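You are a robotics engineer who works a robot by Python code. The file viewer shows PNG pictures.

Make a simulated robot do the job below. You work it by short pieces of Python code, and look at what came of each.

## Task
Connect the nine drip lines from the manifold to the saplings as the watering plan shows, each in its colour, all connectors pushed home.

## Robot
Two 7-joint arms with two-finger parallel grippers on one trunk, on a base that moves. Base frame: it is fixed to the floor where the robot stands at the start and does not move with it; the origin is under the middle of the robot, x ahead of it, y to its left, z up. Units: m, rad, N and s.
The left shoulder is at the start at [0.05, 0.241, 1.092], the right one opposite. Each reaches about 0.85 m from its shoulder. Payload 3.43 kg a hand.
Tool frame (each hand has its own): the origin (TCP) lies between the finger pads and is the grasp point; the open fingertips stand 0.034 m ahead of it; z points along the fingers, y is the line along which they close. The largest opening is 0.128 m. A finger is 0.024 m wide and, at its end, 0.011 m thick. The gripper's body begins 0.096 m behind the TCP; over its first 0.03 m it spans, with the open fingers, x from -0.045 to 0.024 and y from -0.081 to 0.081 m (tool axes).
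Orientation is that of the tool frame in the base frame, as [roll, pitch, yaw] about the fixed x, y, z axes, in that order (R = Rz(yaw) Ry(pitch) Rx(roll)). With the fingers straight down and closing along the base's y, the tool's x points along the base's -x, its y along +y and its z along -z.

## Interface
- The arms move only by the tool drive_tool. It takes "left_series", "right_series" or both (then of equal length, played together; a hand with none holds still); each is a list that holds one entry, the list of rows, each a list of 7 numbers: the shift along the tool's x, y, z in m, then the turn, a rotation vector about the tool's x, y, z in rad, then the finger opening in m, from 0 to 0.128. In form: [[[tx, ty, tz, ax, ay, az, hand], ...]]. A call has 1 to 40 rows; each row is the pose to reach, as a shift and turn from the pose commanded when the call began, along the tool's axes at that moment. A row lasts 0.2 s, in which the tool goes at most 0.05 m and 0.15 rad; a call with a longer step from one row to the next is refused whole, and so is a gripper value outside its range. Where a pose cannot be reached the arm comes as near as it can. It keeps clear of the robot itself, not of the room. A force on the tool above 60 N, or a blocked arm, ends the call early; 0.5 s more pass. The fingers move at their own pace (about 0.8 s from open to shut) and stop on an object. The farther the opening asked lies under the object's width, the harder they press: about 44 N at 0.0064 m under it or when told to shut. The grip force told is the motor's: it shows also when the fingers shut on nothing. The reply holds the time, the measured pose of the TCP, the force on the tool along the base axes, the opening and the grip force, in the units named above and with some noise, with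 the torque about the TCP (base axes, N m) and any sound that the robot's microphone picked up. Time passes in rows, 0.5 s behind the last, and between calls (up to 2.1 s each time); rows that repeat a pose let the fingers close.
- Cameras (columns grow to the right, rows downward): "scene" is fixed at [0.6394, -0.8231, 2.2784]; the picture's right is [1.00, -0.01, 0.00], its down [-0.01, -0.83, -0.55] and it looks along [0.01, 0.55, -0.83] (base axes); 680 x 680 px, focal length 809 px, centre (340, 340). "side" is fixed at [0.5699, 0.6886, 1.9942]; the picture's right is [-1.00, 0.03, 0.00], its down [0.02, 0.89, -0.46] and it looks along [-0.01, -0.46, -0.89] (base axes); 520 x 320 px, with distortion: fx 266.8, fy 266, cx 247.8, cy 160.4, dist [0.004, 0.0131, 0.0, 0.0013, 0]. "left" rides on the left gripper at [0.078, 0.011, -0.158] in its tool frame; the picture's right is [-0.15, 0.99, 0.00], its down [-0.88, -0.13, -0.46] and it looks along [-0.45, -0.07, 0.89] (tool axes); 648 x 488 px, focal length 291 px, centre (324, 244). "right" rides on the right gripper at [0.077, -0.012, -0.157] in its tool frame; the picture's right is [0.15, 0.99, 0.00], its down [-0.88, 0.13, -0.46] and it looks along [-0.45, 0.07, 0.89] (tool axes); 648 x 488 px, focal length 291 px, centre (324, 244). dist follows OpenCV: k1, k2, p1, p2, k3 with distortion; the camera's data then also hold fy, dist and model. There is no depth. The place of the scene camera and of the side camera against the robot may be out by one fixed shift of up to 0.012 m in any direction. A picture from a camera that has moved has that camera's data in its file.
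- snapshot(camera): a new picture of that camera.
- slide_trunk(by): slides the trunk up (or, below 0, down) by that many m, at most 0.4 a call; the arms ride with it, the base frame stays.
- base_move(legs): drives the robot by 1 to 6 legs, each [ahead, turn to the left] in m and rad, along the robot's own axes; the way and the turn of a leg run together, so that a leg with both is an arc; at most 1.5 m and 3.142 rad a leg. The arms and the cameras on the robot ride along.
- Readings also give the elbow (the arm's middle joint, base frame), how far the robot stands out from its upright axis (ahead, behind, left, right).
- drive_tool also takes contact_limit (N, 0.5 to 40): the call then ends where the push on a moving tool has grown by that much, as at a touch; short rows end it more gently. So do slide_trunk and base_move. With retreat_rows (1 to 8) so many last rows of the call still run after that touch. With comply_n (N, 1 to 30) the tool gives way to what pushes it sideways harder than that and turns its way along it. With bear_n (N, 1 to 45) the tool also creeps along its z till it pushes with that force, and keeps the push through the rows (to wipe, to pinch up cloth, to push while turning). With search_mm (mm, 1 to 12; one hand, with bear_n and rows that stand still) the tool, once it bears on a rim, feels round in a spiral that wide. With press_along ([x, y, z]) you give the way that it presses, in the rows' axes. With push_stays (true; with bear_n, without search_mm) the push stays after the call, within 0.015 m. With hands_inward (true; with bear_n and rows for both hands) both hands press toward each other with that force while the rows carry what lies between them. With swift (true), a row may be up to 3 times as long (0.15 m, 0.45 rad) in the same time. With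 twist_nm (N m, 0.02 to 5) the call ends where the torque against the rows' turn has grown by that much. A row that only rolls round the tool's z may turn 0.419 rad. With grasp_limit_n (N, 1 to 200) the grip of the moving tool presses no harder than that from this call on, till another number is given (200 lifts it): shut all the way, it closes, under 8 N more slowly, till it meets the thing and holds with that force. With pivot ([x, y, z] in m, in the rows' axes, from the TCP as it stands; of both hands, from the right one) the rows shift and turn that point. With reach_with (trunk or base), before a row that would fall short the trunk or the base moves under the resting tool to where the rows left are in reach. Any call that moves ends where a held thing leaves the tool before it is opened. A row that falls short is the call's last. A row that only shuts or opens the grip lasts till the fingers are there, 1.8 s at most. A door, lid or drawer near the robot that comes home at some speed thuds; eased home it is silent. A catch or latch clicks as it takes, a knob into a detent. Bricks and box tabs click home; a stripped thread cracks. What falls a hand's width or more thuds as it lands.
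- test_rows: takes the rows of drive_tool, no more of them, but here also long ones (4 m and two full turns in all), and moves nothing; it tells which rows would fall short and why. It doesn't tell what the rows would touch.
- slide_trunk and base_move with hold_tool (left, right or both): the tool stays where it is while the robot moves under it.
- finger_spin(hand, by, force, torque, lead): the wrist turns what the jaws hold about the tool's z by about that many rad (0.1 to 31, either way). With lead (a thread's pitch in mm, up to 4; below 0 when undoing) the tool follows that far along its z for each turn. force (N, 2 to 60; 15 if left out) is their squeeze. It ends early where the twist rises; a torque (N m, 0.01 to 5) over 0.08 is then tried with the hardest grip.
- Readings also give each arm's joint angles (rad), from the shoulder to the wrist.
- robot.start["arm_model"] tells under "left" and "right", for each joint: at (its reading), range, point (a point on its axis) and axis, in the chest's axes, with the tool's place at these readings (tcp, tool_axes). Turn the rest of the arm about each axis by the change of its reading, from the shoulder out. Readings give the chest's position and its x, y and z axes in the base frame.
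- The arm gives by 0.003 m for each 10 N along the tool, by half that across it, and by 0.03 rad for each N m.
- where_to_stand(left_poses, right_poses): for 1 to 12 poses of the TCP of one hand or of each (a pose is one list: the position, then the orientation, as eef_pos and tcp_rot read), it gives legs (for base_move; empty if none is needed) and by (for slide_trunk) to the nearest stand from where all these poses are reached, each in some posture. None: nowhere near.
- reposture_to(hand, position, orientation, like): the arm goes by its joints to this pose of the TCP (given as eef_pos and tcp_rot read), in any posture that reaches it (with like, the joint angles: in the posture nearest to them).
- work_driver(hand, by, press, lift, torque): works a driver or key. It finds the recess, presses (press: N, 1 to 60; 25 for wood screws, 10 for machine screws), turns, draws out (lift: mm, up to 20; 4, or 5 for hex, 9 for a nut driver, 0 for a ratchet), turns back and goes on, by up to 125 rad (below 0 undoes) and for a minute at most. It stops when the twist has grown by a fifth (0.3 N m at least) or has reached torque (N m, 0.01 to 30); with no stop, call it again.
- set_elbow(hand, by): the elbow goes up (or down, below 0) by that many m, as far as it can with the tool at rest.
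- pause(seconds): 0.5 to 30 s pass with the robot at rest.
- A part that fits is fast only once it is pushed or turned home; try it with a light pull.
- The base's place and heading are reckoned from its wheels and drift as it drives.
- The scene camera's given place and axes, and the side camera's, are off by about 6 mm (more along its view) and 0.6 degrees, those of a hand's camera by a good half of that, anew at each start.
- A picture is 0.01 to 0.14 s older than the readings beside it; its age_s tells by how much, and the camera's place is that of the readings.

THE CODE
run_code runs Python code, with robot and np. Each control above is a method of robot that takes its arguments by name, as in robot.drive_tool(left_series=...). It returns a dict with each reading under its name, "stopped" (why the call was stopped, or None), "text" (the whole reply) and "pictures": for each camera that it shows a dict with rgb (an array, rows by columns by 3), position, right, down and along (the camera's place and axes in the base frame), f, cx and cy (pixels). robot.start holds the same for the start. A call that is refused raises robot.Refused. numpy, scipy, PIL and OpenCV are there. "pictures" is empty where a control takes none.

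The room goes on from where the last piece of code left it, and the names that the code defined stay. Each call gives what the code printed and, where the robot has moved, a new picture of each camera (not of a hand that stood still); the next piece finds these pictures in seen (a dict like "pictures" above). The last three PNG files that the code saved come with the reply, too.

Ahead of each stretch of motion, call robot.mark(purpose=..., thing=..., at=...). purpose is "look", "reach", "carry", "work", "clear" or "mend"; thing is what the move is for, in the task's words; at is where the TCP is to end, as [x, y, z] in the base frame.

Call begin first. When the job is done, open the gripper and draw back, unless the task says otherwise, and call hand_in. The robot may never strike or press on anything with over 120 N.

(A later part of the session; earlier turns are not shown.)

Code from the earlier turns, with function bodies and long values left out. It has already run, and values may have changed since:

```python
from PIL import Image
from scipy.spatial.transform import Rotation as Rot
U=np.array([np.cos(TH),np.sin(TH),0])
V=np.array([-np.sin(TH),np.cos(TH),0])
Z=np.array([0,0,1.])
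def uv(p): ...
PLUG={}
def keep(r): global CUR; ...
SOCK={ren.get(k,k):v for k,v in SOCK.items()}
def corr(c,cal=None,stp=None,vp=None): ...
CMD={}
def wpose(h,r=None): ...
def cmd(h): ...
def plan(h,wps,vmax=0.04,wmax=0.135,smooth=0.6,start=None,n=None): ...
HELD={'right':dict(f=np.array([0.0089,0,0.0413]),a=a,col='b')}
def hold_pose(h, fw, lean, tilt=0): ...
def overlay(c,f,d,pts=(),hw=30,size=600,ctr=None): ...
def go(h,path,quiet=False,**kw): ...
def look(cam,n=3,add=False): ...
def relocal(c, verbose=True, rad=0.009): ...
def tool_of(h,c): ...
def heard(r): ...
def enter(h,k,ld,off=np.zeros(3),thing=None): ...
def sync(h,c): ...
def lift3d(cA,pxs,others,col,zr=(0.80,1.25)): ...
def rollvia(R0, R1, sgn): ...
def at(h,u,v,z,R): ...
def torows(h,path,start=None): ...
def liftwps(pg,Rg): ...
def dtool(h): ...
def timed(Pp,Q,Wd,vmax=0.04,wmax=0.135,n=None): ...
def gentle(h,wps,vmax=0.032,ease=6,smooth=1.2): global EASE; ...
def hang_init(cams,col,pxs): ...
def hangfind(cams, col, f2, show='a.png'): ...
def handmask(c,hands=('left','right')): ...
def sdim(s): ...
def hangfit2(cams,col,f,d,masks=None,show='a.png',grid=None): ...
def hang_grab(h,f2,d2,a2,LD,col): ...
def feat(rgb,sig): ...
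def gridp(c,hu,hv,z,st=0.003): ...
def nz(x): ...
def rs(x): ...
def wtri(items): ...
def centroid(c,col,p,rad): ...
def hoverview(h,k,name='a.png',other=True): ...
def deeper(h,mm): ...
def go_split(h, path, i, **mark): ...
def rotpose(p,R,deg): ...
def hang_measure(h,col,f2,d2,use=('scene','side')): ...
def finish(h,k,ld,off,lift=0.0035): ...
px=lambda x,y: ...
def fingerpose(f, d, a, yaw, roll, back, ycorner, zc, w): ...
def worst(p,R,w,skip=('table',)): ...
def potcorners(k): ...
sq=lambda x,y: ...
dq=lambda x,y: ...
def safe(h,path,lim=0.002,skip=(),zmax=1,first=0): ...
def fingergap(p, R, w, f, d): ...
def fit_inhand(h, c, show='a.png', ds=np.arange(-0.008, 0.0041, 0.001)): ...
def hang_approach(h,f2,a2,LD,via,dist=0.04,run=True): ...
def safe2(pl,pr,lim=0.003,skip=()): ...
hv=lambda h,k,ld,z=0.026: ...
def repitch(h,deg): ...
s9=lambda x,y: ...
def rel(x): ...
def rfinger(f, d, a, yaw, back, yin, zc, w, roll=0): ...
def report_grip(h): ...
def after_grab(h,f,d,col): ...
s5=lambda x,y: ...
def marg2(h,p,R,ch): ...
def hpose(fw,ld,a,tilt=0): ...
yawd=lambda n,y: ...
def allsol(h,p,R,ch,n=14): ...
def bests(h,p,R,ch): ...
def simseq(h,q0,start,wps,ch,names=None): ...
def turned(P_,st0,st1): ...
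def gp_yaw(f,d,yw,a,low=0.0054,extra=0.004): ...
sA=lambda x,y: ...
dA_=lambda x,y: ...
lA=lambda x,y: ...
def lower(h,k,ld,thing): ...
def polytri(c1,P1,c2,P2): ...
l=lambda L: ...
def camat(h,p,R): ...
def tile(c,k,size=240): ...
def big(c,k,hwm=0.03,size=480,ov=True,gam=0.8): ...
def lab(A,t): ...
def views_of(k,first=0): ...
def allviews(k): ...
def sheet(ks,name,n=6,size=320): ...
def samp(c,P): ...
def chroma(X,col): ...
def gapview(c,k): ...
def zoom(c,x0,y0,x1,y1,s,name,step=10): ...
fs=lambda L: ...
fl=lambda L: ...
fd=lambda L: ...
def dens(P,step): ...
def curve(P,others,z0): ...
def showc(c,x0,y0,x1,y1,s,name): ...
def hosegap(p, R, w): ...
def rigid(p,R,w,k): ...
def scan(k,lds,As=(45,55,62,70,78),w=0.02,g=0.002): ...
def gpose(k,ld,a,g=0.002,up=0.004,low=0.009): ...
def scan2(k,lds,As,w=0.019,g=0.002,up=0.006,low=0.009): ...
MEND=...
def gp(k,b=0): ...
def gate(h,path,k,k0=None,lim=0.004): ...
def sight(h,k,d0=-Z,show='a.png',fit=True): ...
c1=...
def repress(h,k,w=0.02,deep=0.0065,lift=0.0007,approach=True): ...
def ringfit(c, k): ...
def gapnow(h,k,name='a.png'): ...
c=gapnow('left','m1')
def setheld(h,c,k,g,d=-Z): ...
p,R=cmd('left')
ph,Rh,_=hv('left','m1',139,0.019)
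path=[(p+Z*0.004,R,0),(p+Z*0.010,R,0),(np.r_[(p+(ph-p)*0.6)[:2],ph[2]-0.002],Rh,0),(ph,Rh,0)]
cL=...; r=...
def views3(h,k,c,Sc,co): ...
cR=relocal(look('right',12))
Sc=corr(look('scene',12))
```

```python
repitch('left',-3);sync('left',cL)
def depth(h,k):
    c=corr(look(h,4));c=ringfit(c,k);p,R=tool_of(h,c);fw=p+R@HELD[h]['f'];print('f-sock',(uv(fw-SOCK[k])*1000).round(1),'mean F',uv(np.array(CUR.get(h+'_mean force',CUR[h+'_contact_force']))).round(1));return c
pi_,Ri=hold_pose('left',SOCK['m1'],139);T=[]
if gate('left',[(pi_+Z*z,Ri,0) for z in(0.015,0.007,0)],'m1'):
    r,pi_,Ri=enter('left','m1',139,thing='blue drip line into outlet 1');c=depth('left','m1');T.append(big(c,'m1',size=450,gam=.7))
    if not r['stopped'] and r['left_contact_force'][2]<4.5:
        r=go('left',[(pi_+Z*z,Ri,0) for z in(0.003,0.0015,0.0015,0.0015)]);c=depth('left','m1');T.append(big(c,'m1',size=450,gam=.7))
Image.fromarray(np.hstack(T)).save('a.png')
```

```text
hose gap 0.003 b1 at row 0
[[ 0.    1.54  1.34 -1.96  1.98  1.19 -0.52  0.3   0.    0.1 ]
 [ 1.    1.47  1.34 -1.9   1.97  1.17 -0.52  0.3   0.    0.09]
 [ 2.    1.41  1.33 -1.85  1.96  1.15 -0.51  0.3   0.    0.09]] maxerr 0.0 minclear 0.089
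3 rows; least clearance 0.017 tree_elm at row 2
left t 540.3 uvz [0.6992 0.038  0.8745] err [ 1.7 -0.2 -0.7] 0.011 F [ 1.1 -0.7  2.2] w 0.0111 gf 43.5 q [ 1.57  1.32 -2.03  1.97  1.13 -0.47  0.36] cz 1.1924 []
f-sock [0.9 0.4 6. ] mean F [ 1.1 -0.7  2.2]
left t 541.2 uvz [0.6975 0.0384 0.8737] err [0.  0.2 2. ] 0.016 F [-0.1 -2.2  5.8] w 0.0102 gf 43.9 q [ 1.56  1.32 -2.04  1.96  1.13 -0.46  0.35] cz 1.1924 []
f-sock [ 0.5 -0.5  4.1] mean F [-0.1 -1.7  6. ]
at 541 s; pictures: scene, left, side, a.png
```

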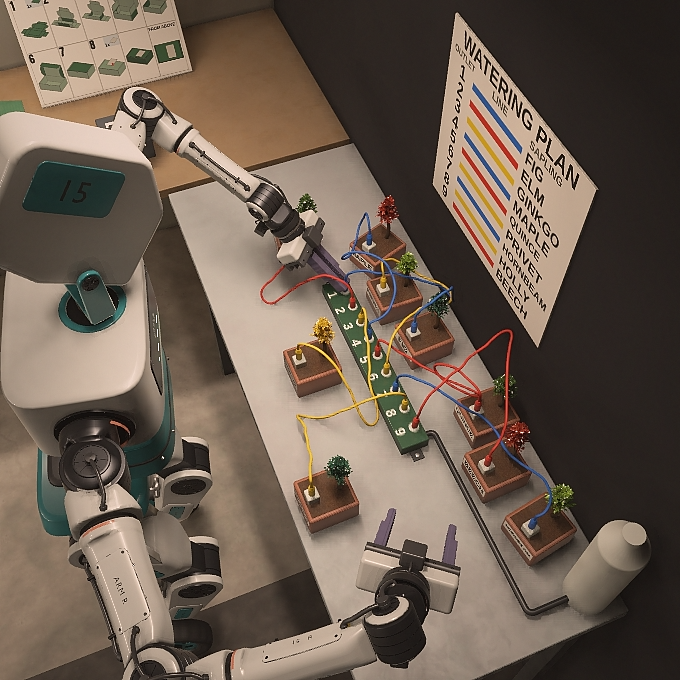

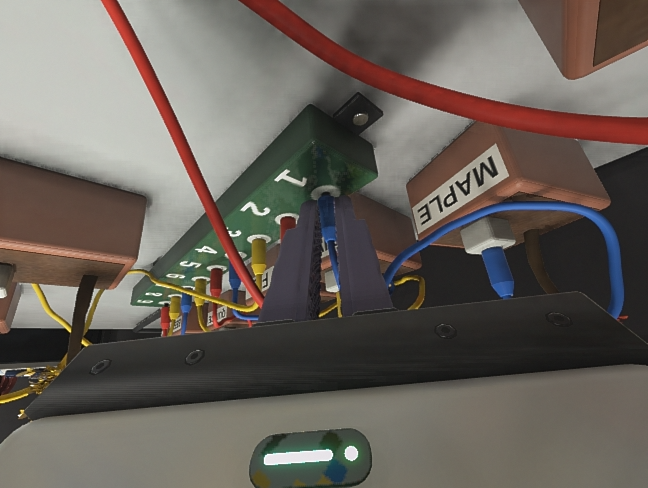

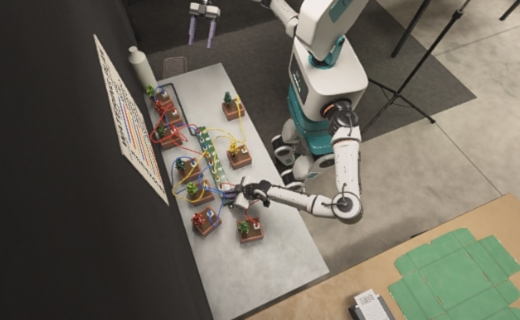

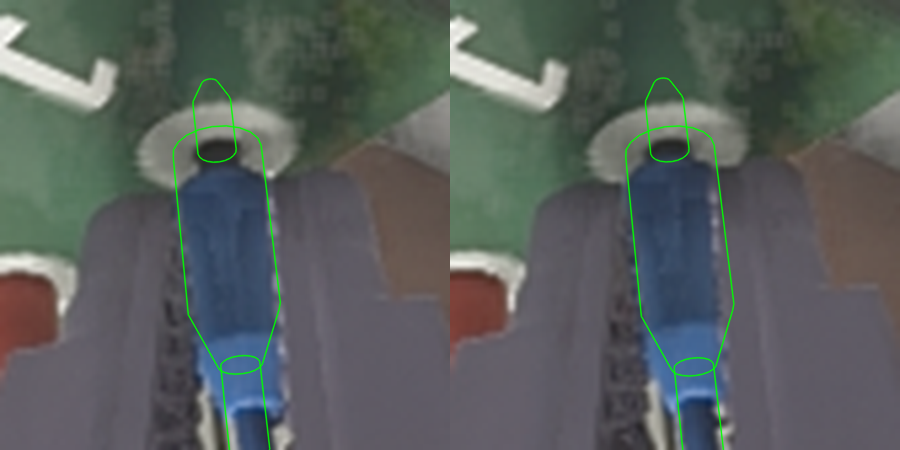

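```python
T=[]
for z0 in(-0.001,-0.0035,-0.006,-0.0085):
    r=go('left',[(pi_+Z*z,Ri,0) for z in(z0+0.001,z0,z0,z0)],contact_limit=25);c=depth('left','m1');T.append(big(c,'m1',size=450,gam=.7))
    if any('snap' in x for x in heard(r)) or r['stopped']: break
Image.fromarray(np.hstack(T)).save('a.png')
```

```text
left t 542.2 uvz [0.6966 0.0374 0.8733] err [-0.9 -0.8  4.1] 0.019 F [ 1.  -0.9  7.8] w 0.0102 gf 43.5 q [ 1.56  1.32 -2.03  1.96  1.11 -0.46  0.37] cz 1.1924 []
f-sock [ 1.3 -1.1  2.4] mean F [ 1.2 -1.1  7.5]
left t 543.2 uvz [0.6964 0.0372 0.8681] err [-1.1 -1.   1.4] 0.016 F [ 1.9 -1.9  5.5] w 0.0102 gf 44.2 q [ 1.55  1.32 -2.03  1.96  1.1  -0.45  0.37] cz 1.1924 ['heard: snap']
f-sock [0.1 0.7 0.4] mean F [ 1.2 -1.7  5.8]
at 543 s; pictures: scene, left, side, a.png
```

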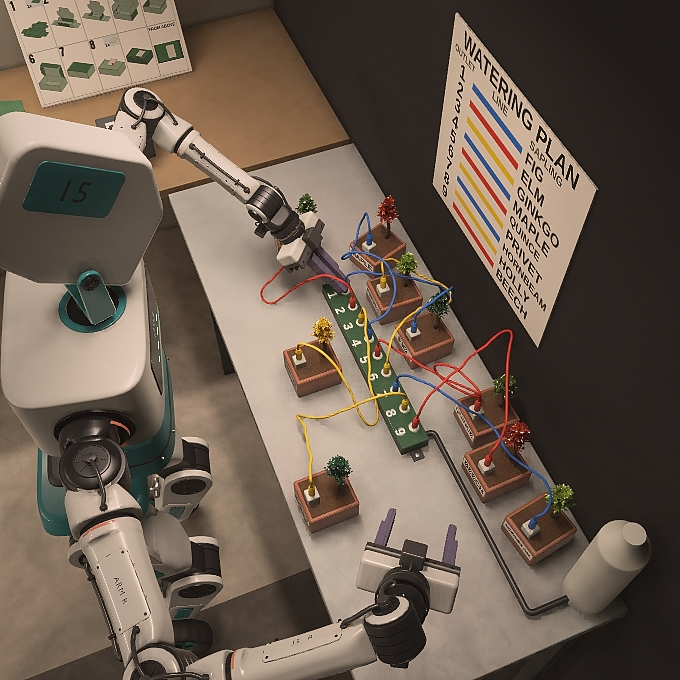

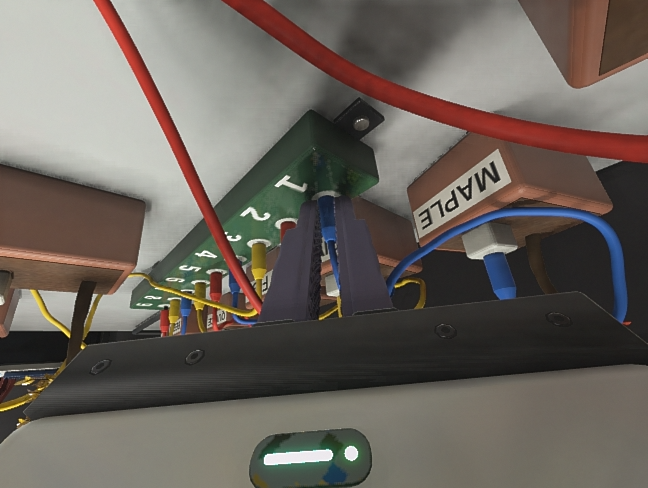

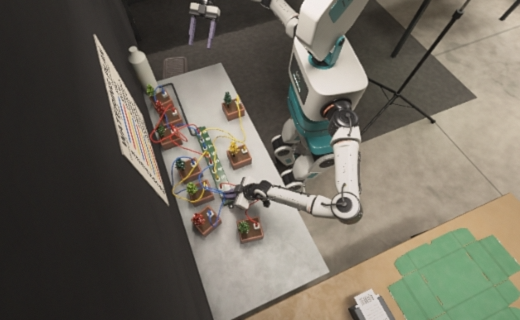

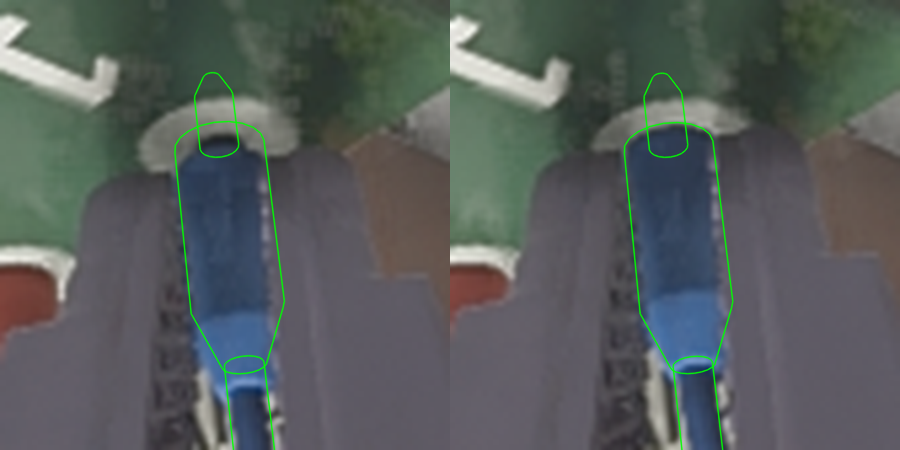

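```python
PLUG['m1']='b';T=[]
for z0 in(0.0015,0.003,0.0045):
    r=go('left',[(pi_+Z*z,Ri,0) for z in(z0-0.001,z0,z0,z0)]);c=depth('left','m1');T.append(big(c,'m1',size=450,gam=.7))
    if heard(r) or r['left_mean force'][2]<-2.5: break
Image.fromarray(np.hstack(T)).save('a.png')
```

```text
left t 544.1 uvz [0.6961 0.0377 0.8684] err [-1.4 -0.5 -3.3] 0.006 F [ 3.4 -3.7 -3. ] w 0.0102 gf 43.9 q [ 1.56  1.32 -2.03  1.96  1.12 -0.47  0.36] cz 1.1924 []
f-sock [-0.5  0.8  0.1] mean F [ 4.2 -3.8 -3.6]
at 544 s; pictures: scene, side, a.png
```

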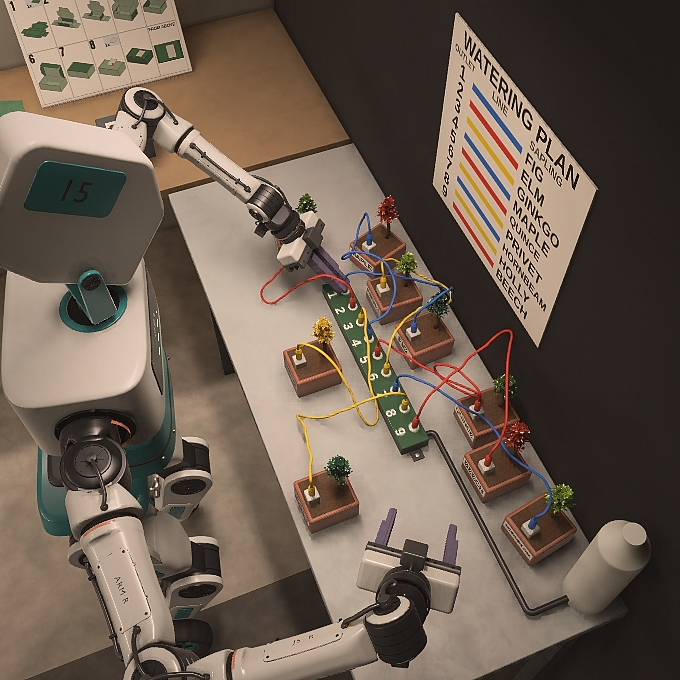

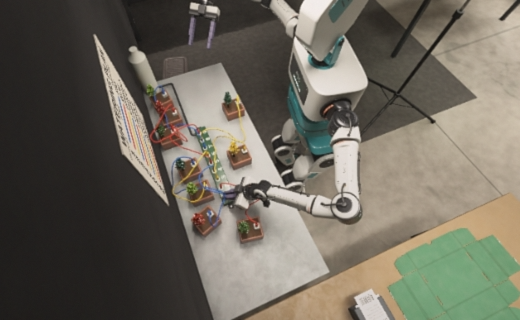

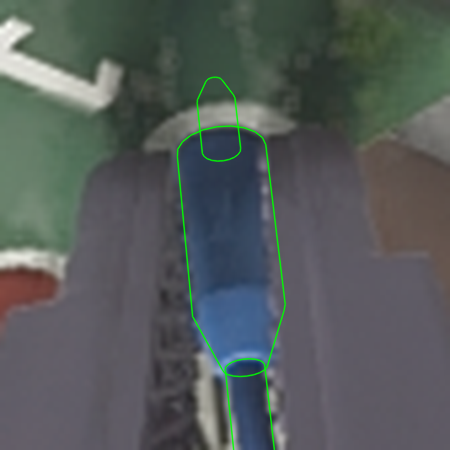

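```python
def letgo(h,k,down,w=0.02,side=0.00015):
    p,R=cmd(h);F=np.array(CUR.get(h+'_mean force',CUR[h+'_contact_force']));p1=p-Z*down+F*[1,1,0]*side
    robot.mark(purpose='clear',thing='drip line connector at '+(('outlet '+k[1]) if k[1:].isdigit() else 'the '+k),at=p1.tolist())
    r=go(h,[(p1,R,0),(p1,R,w)]);return r[h+'_gripper_width']>w-0.003
print(letgo('left','m1',0.0035));c=gapnow('left','m1')
def hop(k0,k,via=(),w0=0.02,w=0.02,b0=0.075,b=0.10,end=0.035):
    p,R=cmd('left');return plan('left',[(p-R[:,2]*b0,R,w0)]+list(via)+[(*gp(k,b),w),(*gp(k,end),w)],vmax=0.03,smooth=0.5)
pa=hop('m1','m3',b0=0.09,b=0.12)
for p,R,w in pa: print(uv(p).round(3),'%.3f %s'%hosegap(p,R,w),'%.3f %s'%rigid(p,R,w,'m1'))
```

```text
left t 545.0 uvz [0.6966 0.0379 0.8679] err [-1.5  0.3 -0.3] 0.006 F [ 0.3  0.4 -0.1] w 0.0204 gf 0.0 q [ 1.55  1.31 -2.03  1.96  1.12 -0.46  0.36] cz 1.1923 []
True
gap (array([0.6, 0.6, 0.6]), np.float64(31.518825266176577), np.float64(0.01070000000000001))
[0.692 0.043 0.878] 0.006 r2 0.016 tree_elm
[0.678 0.055 0.9  ] 0.006 r2 0.017 tree_elm
[0.665 0.065 0.923] 0.012 r2 0.029 tree_elm
[0.663 0.063 0.943] 0.010 r2 0.045 tree_elm
[0.67  0.051 0.951] 0.007 r2 0.059 tree_elm
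[0.678 0.038 0.958] 0.006 r2 0.056 plug_m2
[0.686 0.025 0.965] 0.013 r2 0.051 plug_m2
[0.694 0.012 0.971] 0.021 r2 0.050 plug_m2
[ 0.702 -0.001  0.978] 0.028 r2 0.050 plug_m2
[ 0.71  -0.015  0.984] 0.036 r2 0.045 plug_privet
[ 0.716 -0.03   0.967] 0.029 r2 0.036 plug_m2
[ 0.716 -0.038  0.94 ] 0.022 r2 0.015 plug_m2
[ 0.716 -0.045  0.918] 0.015 y3 0.005 plug_m3
[ 0.716 -0.047  0.908] 0.009 y3 0.004 plug_m3
at 545 s; pictures: scene, left, side, a.png
```

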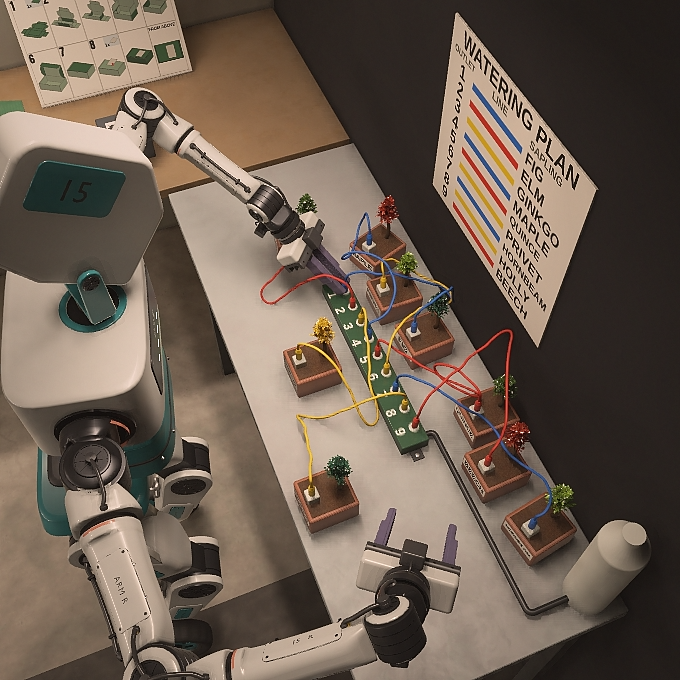

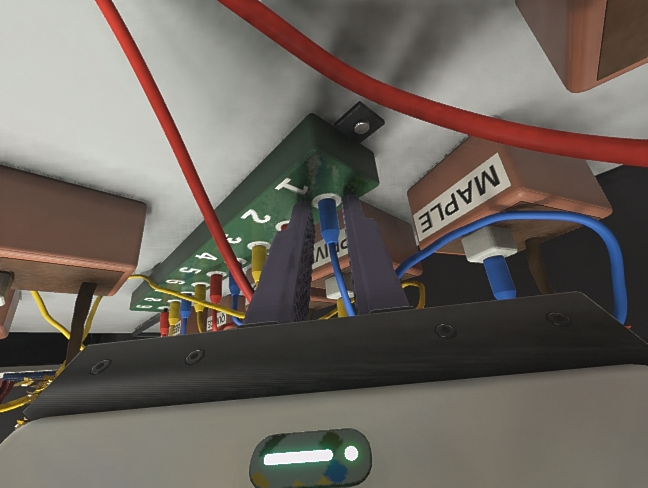

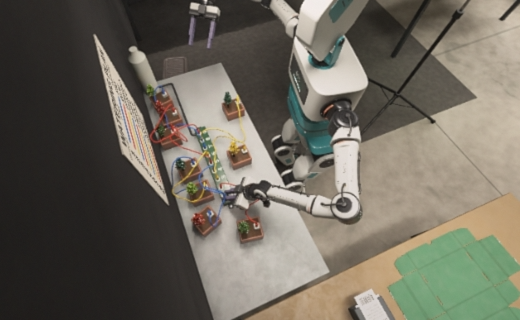

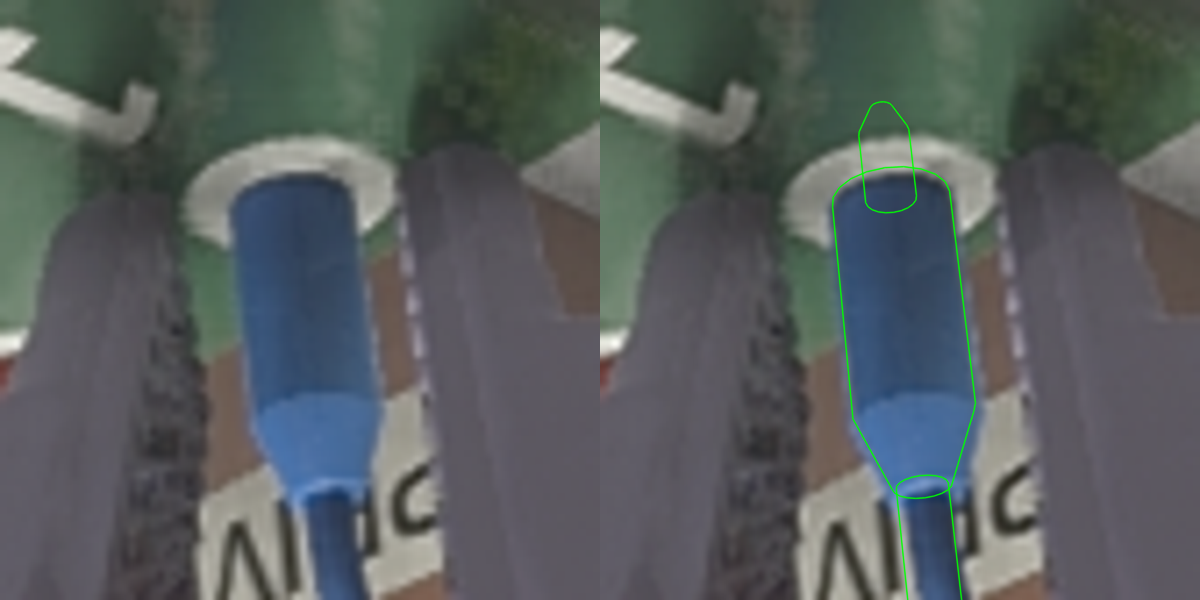

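```python
c_m1=c
for k in('m1','m2','m3','m4','m5','m6','m7','m8'):
    s=''
    last,o=allviews(k);cand=[(x[0],x[4]) for x in o if x[2]<0.36 and x[3]<47 and k!='m1']+[('c1',c1),('cL',cL),('now',c_m1)]
    for n,cc in cand:
        try:
            c2=ringfit(cc,k);g=gapview(c2,k)
            if g is not None and c2 is not cc and np.ptp(g[0])<1.2: s+=' | %s d%.2f e%d %.1f'%(n,np.linalg.norm(cc['position']-SOCK[k]),g[1],g[0].mean())
        except Exception as e: pass
    print(k,s)
Image.fromarray(np.vstack([np.hstack([lab(big(ringfit(cc,k),k,hwm=0.025,ov=False,size=380,gam=0.7),k) for k in('m2','m3','m4','m5','m6')]) for cc in(c1,cL,c_m1)])).save('a.png')
```

```text
m1  | c1 d0.24 e36 2.9 | now d0.21 e31 0.6
m2  | 38 d0.34 e28 0.2 | 44 d0.25 e34 -0.2 | cL d0.25 e34 -0.2
m3  | 34 d0.25 e43 1.0 | 38 d0.30 e32 1.4 | 44 d0.28 e30 2.1 | c1 d0.30 e28 2.3 | cL d0.28 e30 2.1 | now d0.28 e23 2.0
m4  | 34 d0.26 e40 1.9 | 38 d0.28 e36 2.7 | 40 d0.29 e35 2.7 | 44 d0.32 e26 2.3 | c1 d0.34 e25 2.6 | cL d0.32 e26 2.3
m5  | 25 d0.27 e33 1.6 | 26 d0.27 e44 1.2 | 34 d0.29 e36 1.3 | 42 d0.28 e35 2.3 | 44 d0.35 e23 1.9 | c1 d0.38 e22 2.0 | cL d0.35 e23 1.9
m6  | 26 d0.30 e39 0.7 | 32 d0.34 e21 1.7 | 38 d0.24 e43 0.7 | 40 d0.25 e43 0.7 | 42 d0.26 e39 1.0 | c1 d0.42 e20 1.9 | cL d0.39 e20 1.7 | now d0.40 e16 2.8
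m7  | 40 d0.23 e46 -0.5
m8  | 42 d0.23 e45 0.6 | c1 d0.50 e16 2.5 | cL d0.48 e17 2.6
at 545 s; pictures: a.png
```

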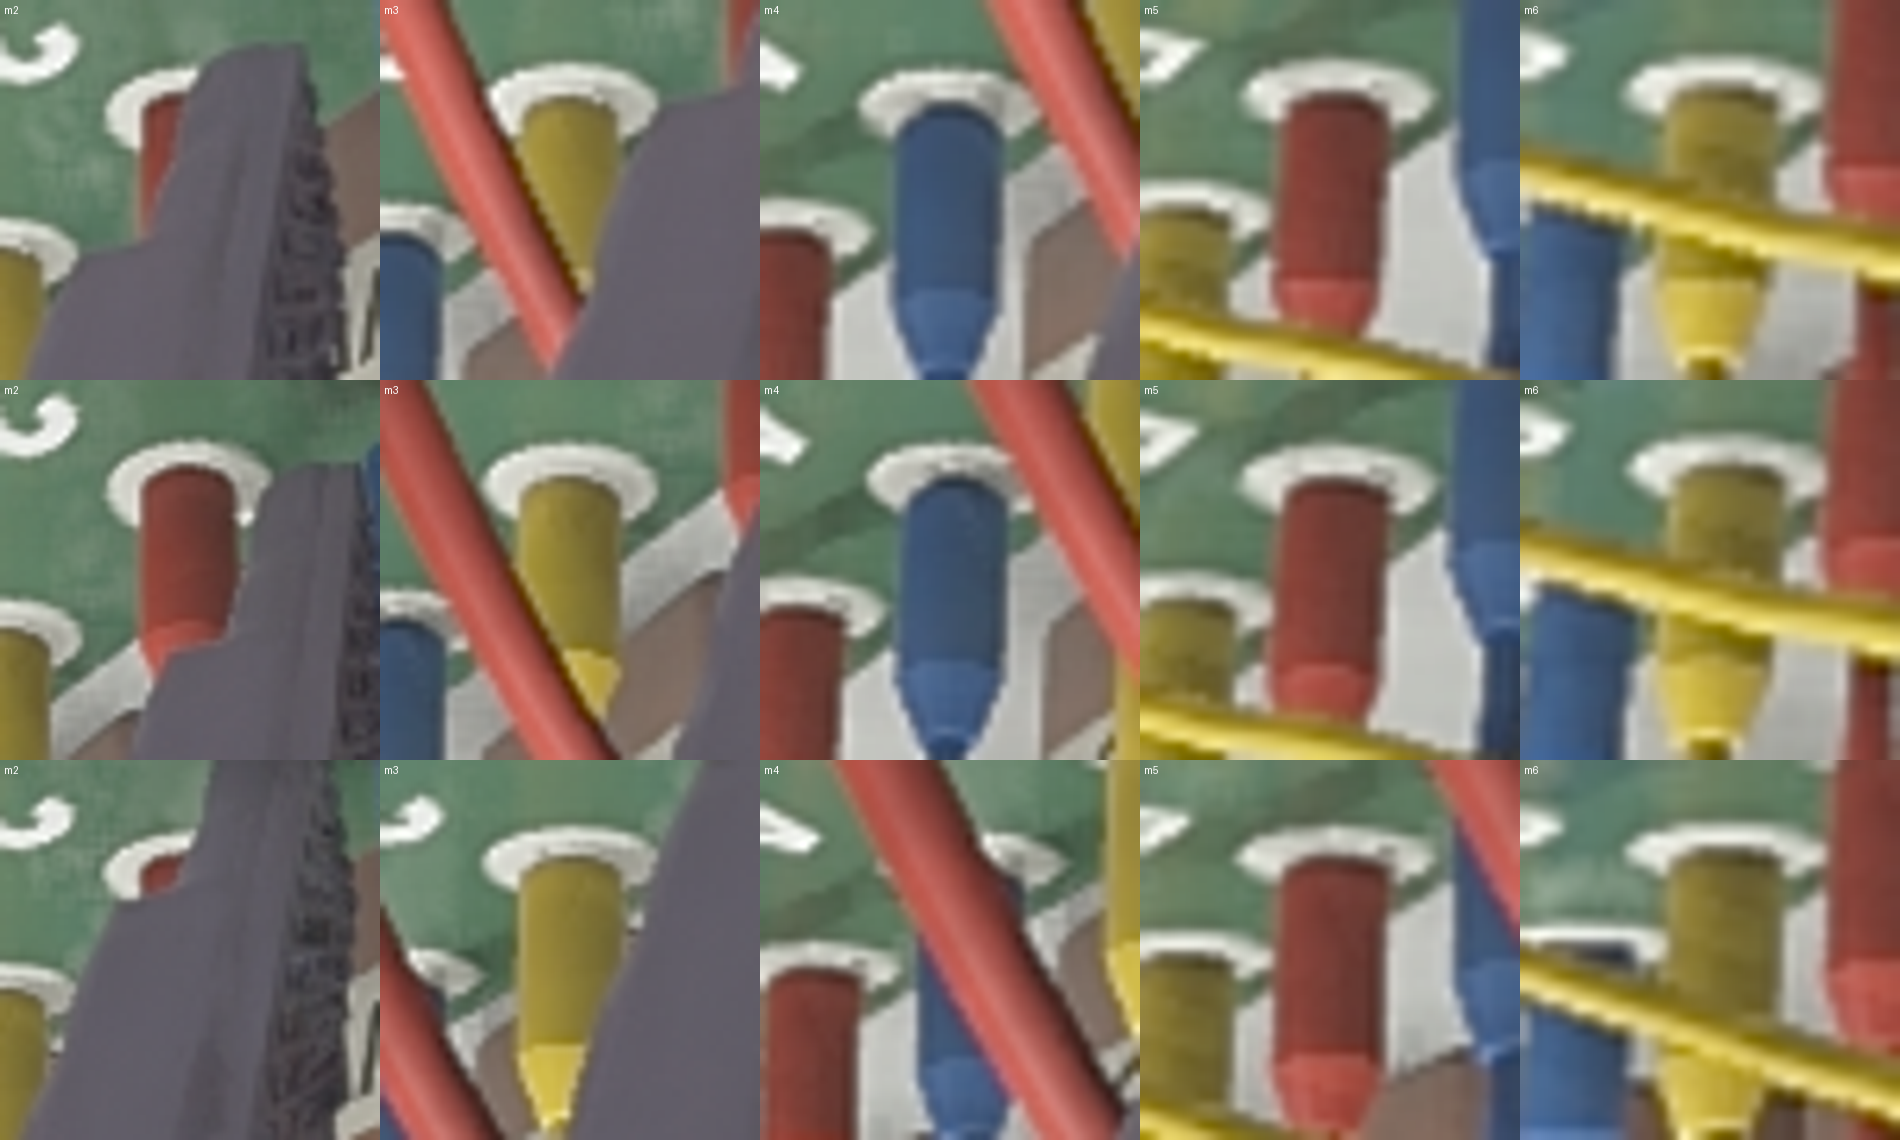

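```python
MEND['m3']=(88,74,0.0016,0.007);MEND['m5']=(72,73,0.0017,0.007)
pa=hop('m1','m3',b0=0.09,b=0.115,end=0.04)
if gate('left',pa,'m3','m1'):
    robot.mark(purpose='mend',thing='yellow drip line connector at outlet 3, not fully home',at=gp('m3')[0].tolist())
    r=go('left',pa)
    c1=sight('left','m3');print(gapview(ringfit(c1,'m3'),'m3'))
```

```text
hose gap 0.004 r2 at row 5
[[ 0.    1.51  1.35 -1.96  1.99  1.17 -0.51  0.3   0.    0.1 ]
 [ 6.    1.52  1.27 -1.59  1.89  1.67 -1.04 -0.39  0.    0.17]
 [13.    1.43  0.83 -1.52  1.48  1.68 -1.31 -0.79  0.    0.14]] maxerr 0.0 minclear 0.096
14 rows; least clearance 0.013 plug_m2 at row 13
left t 548.2 uvz [ 0.7127 -0.0458  0.9131] err [-2.9  0.1 -0.5] 0.006 F [-0.3  0.9 -1.1] w 0.0204 gf 0.0 q [ 1.65  0.82 -1.87  1.5   1.85 -1.14 -0.81] cz 1.1946 []
f [ 0.7146 -0.0694  0.8337] d [-0.0095  0.0385 -0.9992] scale 1.006 err 0.011
shift [ 0.1  1.4 -1. ]
(array([0.8, 1. , 1. ]), np.float64(56.80072778300667), np.float64(0.011300000000000011))
at 548 s; pictures: scene, left, side, a.png
```

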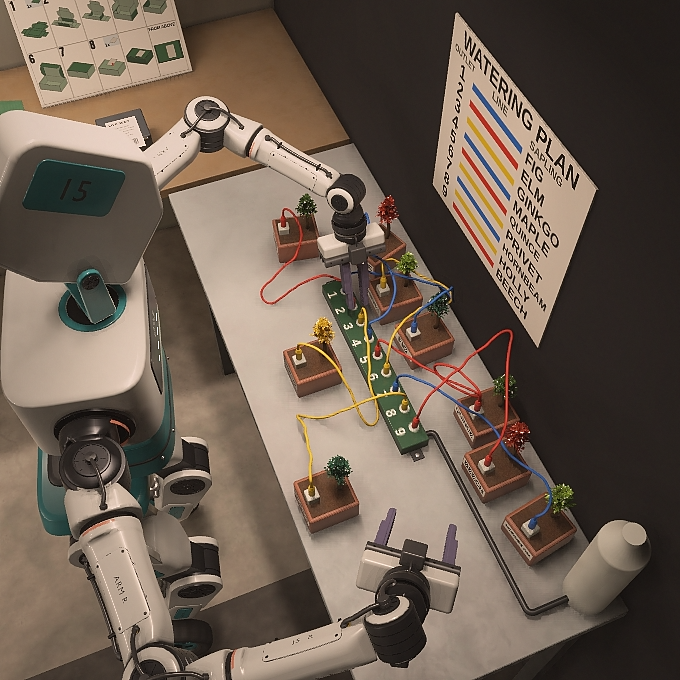

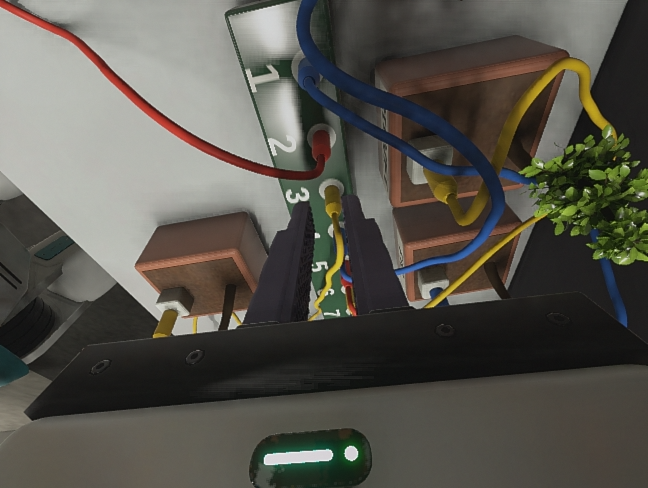

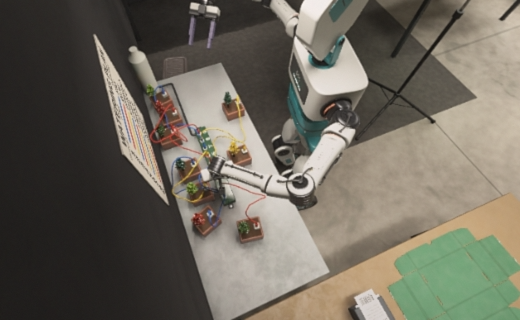

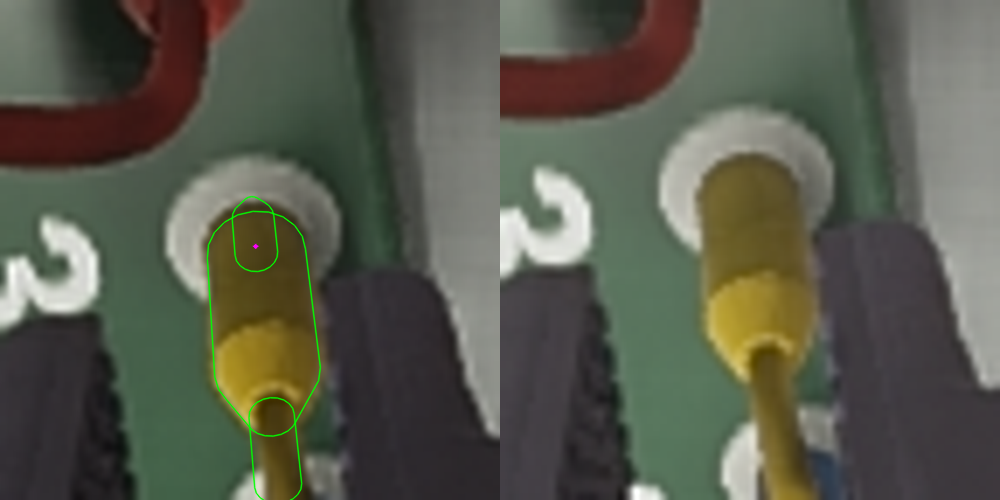

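```python
def repress2(h,k,w=0.02,deep=0.0055,lift=0.0013):
    g=MEND[k][2];p,R=gp(k);path=plan(h,[(p,R,w)],vmax=0.013)
    if not gate(h,path,k): return
    r=go(h,path+[(p,R,0)],contact_limit=8)
    if r['stopped'] or not 0.009<r[h+'_gripper_width']<0.013: print('CHECK');return r
    D=g+deep;zs=list(-np.linspace(0,D,int(np.ceil(D/0.0028))+1)[1:])+[-D,-g-0.002]+[-g+lift]*3
    robot.mark(purpose='work',thing='press the connector home at '+(('outlet '+k[1]) if k[1:].isdigit() else 'the '+k),at=(p-Z*g).tolist())
    r=go(h,[(p+Z*z,R,0) for z in zs],contact_limit=30);print('mean F',uv(np.array(r.get(h+'_mean force',r[h+'_contact_force']))).round(1))
    return r
r=repress2('left','m3');c=gapnow('left','m3')
```

```text
hose gap 0.005 y3 at row 1
[[ 0.    1.61  0.82 -1.82  1.49  1.82 -1.15 -0.81  0.    0.14]
 [ 2.    1.51  0.8  -1.74  1.47  1.76 -1.16 -0.8   0.    0.12]
 [ 4.    1.44  0.79 -1.67  1.45  1.71 -1.17 -0.8   0.    0.11]] maxerr 0.0 minclear 0.107
5 rows; least clearance 0.013 plug_m2 at row 1
left t 550.9 uvz [ 0.7169 -0.055   0.8753] err [1.7 1.9 0.1] 0.01 F [-4.8  1.   1.2] w 0.0117 gf 44.1 q [ 1.58  0.76 -1.88  1.43  1.84 -1.08 -0.85] cz 1.1981 []
left t 552.7 uvz [ 0.7161 -0.0547  0.8733] err [ 0.8  2.2 -1.6] 0.011 F [-3.2  2.3  1.2] w 0.0116 gf 43.8 q [ 1.57  0.76 -1.88  1.44  1.83 -1.08 -0.83] cz 1.198 []
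mean F [-3.   2.8  1.1]
gap None
at 553 s; pictures: scene, left, side, a.png
```

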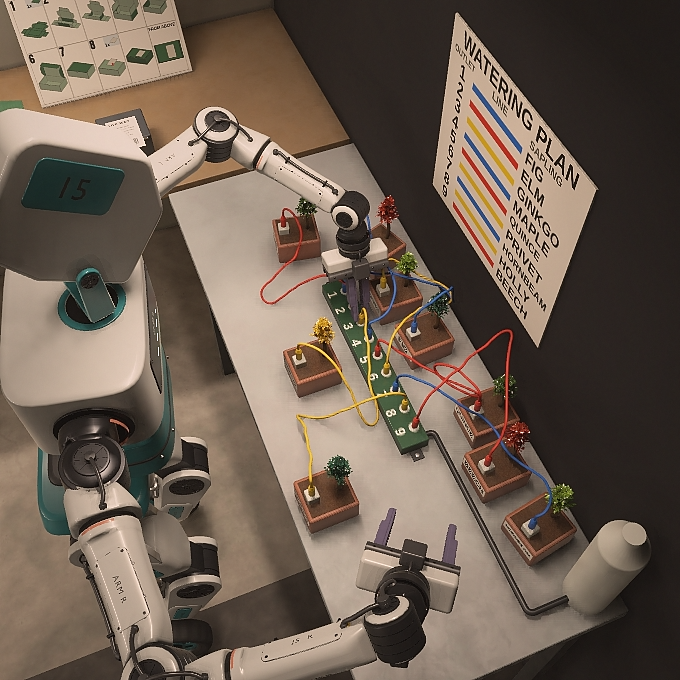

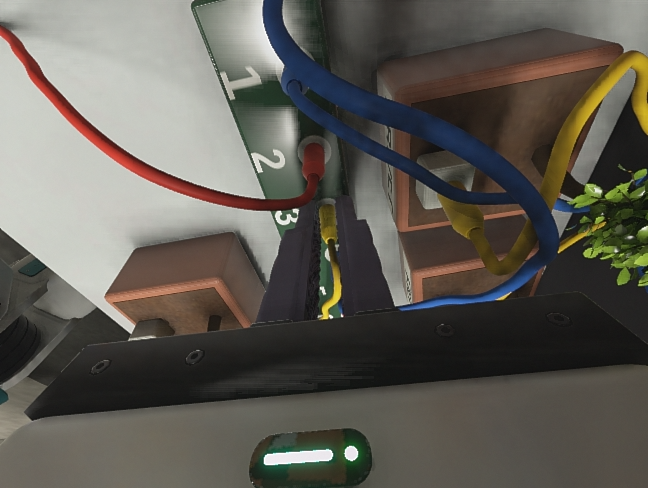

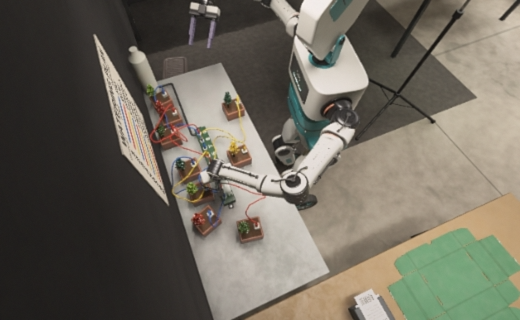

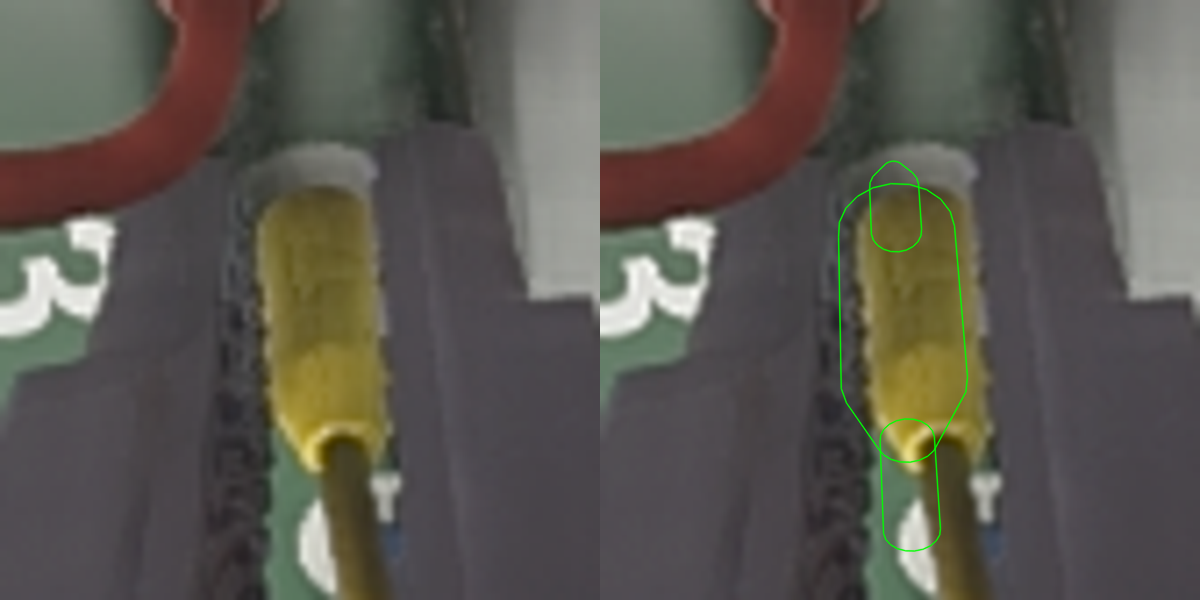

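```python
def pulltest(h,steps=(0.0015,0.0012,0.001),target=-2.3):
    z0=wpose(h)[0][2];tot=0
    for s in steps:
        p,R=cmd(h);r=go(h,[(p+Z*s,R,0)]*3);tot+=s;F=uv(np.array(r[h+'_mean force']));dz=wpose(h)[0][2]-z0;print('pulled %.1f rose %.1f'%(tot*1000,dz*1000),F.round(1))
        if F[2]<target or dz>0.0012 or heard(r): break
    return tot,F,dz
tot,F,dz=pulltest('left')
```

```text
left t 553.4 uvz [ 0.7162 -0.0547  0.8734] err [ 1.   2.2 -3. ] 0.012 F [-3.8  3.   0.4] w 0.0116 gf 44.1 q [ 1.57  0.76 -1.88  1.43  1.83 -1.08 -0.84] cz 1.1981 []
pulled 1.5 rose 0.1 [-3.4  3.   0.2]
left t 554.1 uvz [ 0.7161 -0.0548  0.8734] err [ 0.9  2.1 -4.2] 0.012 F [-1.6  2.3 -4.9] w 0.0116 gf 43.3 q [ 1.57  0.76 -1.88  1.44  1.82 -1.08 -0.83] cz 1.1961 []
pulled 2.7 rose 0.1 [-2.2  2.2 -3.9]
at 554 s; pictures: scene, side
```

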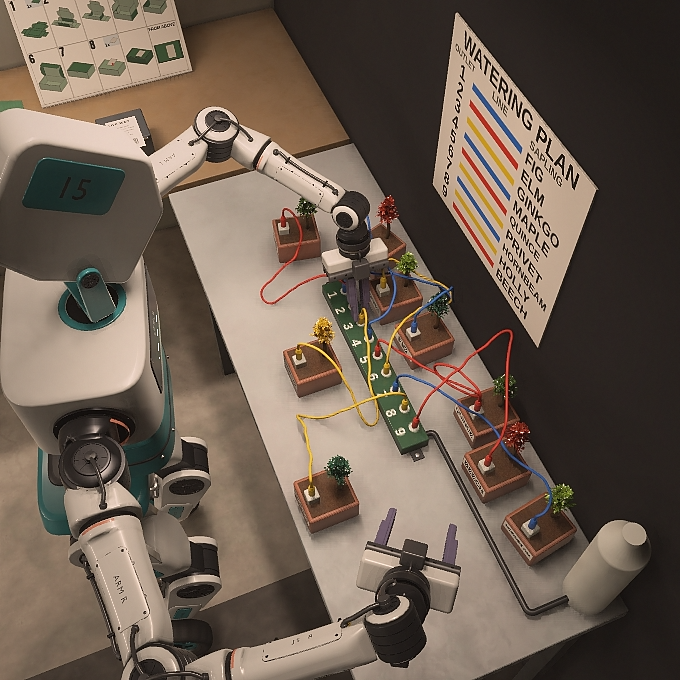

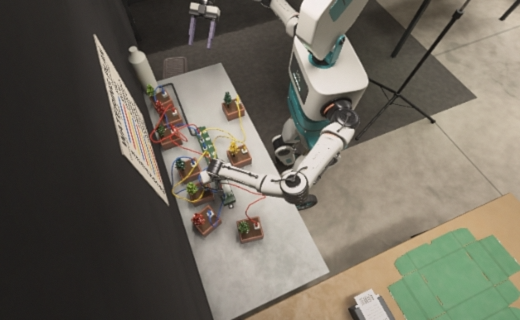

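```python
if letgo('left','m3',0.0055,side=0.0003):
    c=gapnow('left','m3','b.png')
    p,R=cmd('left')
    pa=plan('left',[(p-R[:,2]*0.055,R,0.02),(*gp('m4',0.075),0.019),(*gp('m4',0.045),0.019)],vmax=0.028,smooth=0.45)
    for p,R,w in pa: print(uv(p).round(3),'%.3f %s'%hosegap(p,R,w),'%.3f %s'%rigid(p,R,w,'m3'))
    if gate('left',pa,'m4','m3'):
        robot.mark(purpose='mend',thing='blue drip line connector at outlet 4, not fully home',at=gp('m4')[0].tolist())
        r=go('left',pa)
        c1=sight('left','m4')
```

```text
left t 555.1 uvz [ 0.7174 -0.0564  0.873 ] err [ 2.9 -0.1  0.9] 0.01 F [-0.3  0.2  0. ] w 0.0195 gf 0.2 q [ 1.57  0.76 -1.88  1.44  1.82 -1.06 -0.82] cz 1.1962 []
gap None
[ 0.715 -0.053  0.884] 0.007 y3 0.012 plug_m2
[ 0.715 -0.049  0.912] 0.009 y3 0.015 plug_m2
[ 0.716 -0.064  0.934] 0.016 y3 0.029 plug_m4
[ 0.716 -0.083  0.927] 0.007 b4 0.011 plug_m4
[ 0.716 -0.088  0.919] 0.002 b4 0.005 plug_m4
hose gap 0.002 b4 at row 4
[[ 0.    1.55  0.79 -1.82  1.46  1.8  -1.11 -0.82  0.    0.12]
 [ 2.    1.58  0.8  -1.7   1.48  1.8  -1.23 -0.78  0.    0.16]
 [ 4.    1.51  0.75 -1.64  1.46  1.75 -1.22 -0.75  0.    0.15]] maxerr 0.0 minclear 0.115
5 rows; least clearance 0.012 plug_m2 at row 0
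left t 556.4 uvz [ 0.7195 -0.0851  0.917 ] err [ 3.7  2.8 -1.8] 0.008 F [ 0.9 -0.1  0. ] w 0.0195 gf 0.0 q [ 1.66  0.72 -1.87  1.44  1.9  -1.12 -0.79] cz 1.1915 []
f [ 0.7182 -0.131   0.8179] d [ 0.1114  0.0323 -0.9933] scale 0.705 err 0.348
shift [-3.5  3.2 -2.2]
at 556 s; pictures: scene, left, side, b.png, a.png
```

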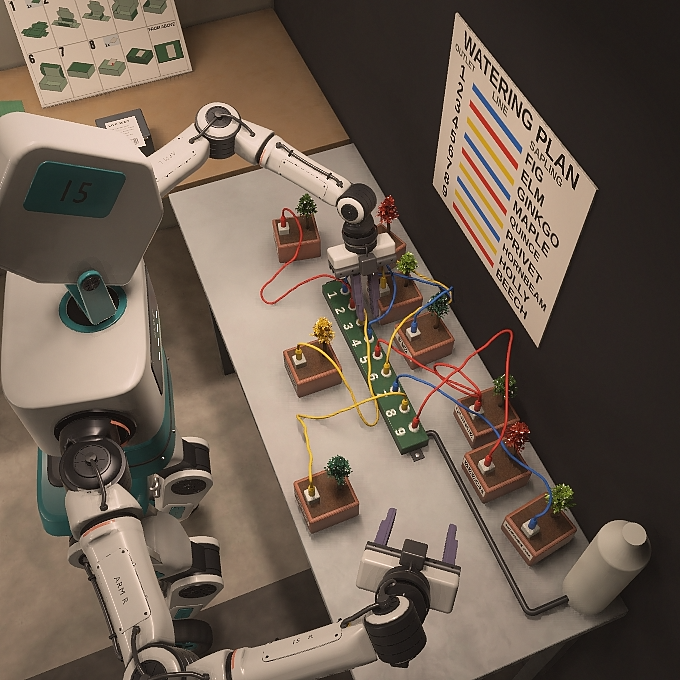

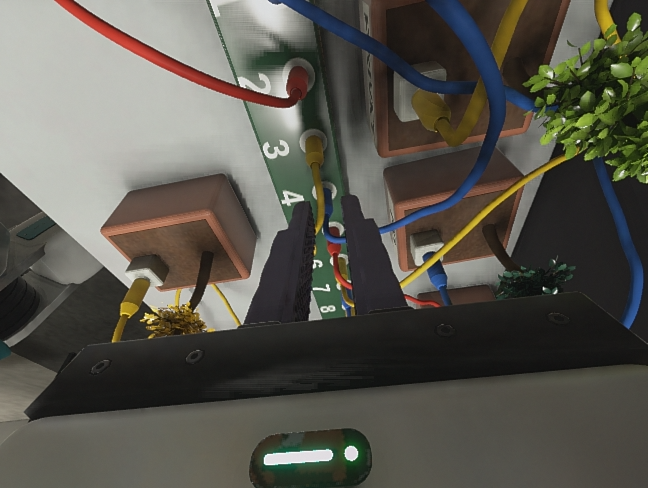

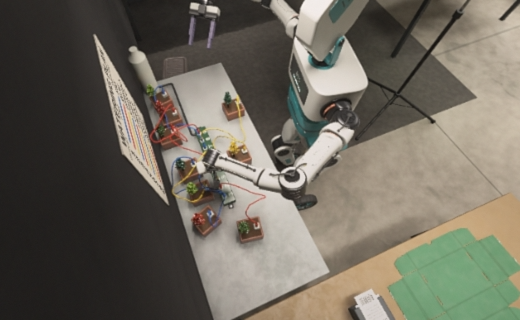

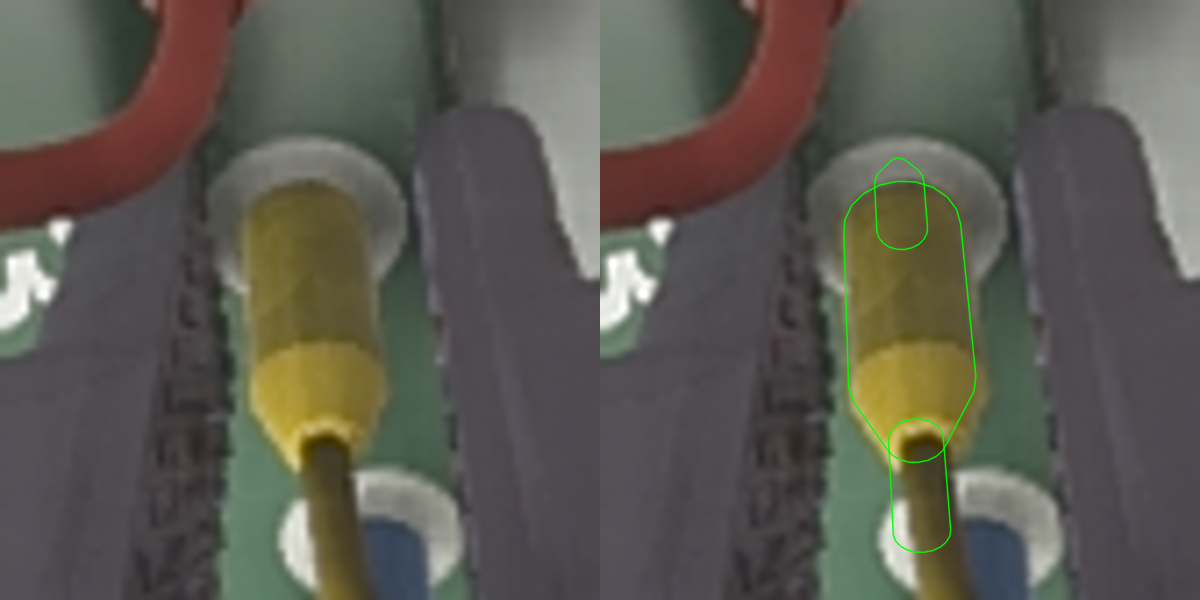

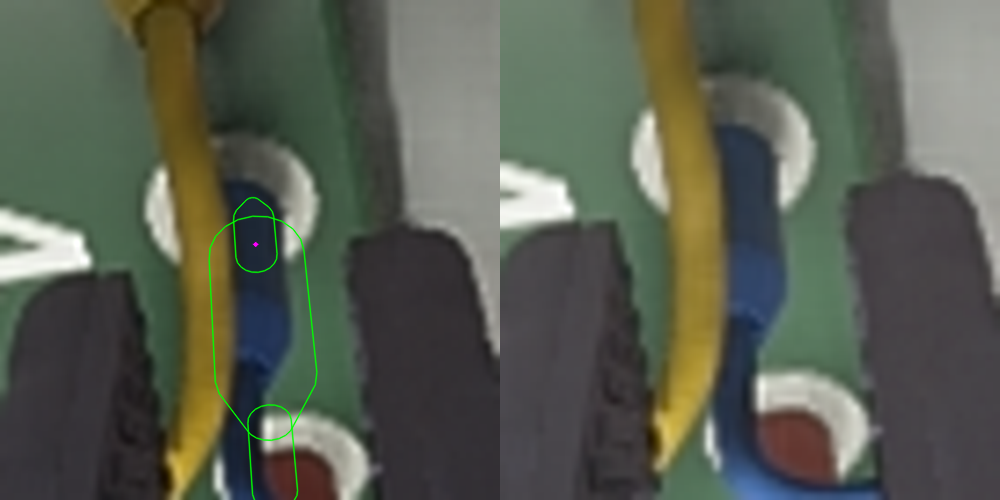

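```python
def sight_ring(h,k,px=None,show='a.png'):
    c=corr(look(h,5));c2=ringfit(ringfit(c,k),k);o=c['position'];r_=SOCK[k]-o;r_/=np.linalg.norm(r_);e=c2['position']-o;sh=e-(e@r_)*r_
    p,R=tool_of(h,c);CMD[h]=(p+sh,R);c2=dict(c,position=o+sh);print('shift',(uv(sh)*1000).round(1))
    an=np.linspace(0,6.28,24);ring=SOCK[k]+0.0109*(np.outer(np.cos(an),U)+np.outer(np.sin(an),V))
    Image.fromarray(overlay(c2,SOCK[k]+Z*MEND[k][2],-Z,list(ring),hw=36,size=700)).save(show);return c2
c1=sight_ring('left','m4');print(uv(CMD['left'][0]),uv(wpose('left')[0]),uv(gp('m4',0.045)[0]))
```

```text
shift [-1.2 -0.6  0.5]
[ 0.7193 -0.0847  0.9189] [ 0.7195 -0.0851  0.917 ] [ 0.7158 -0.088   0.9188]
at 556 s; pictures: a.png
```

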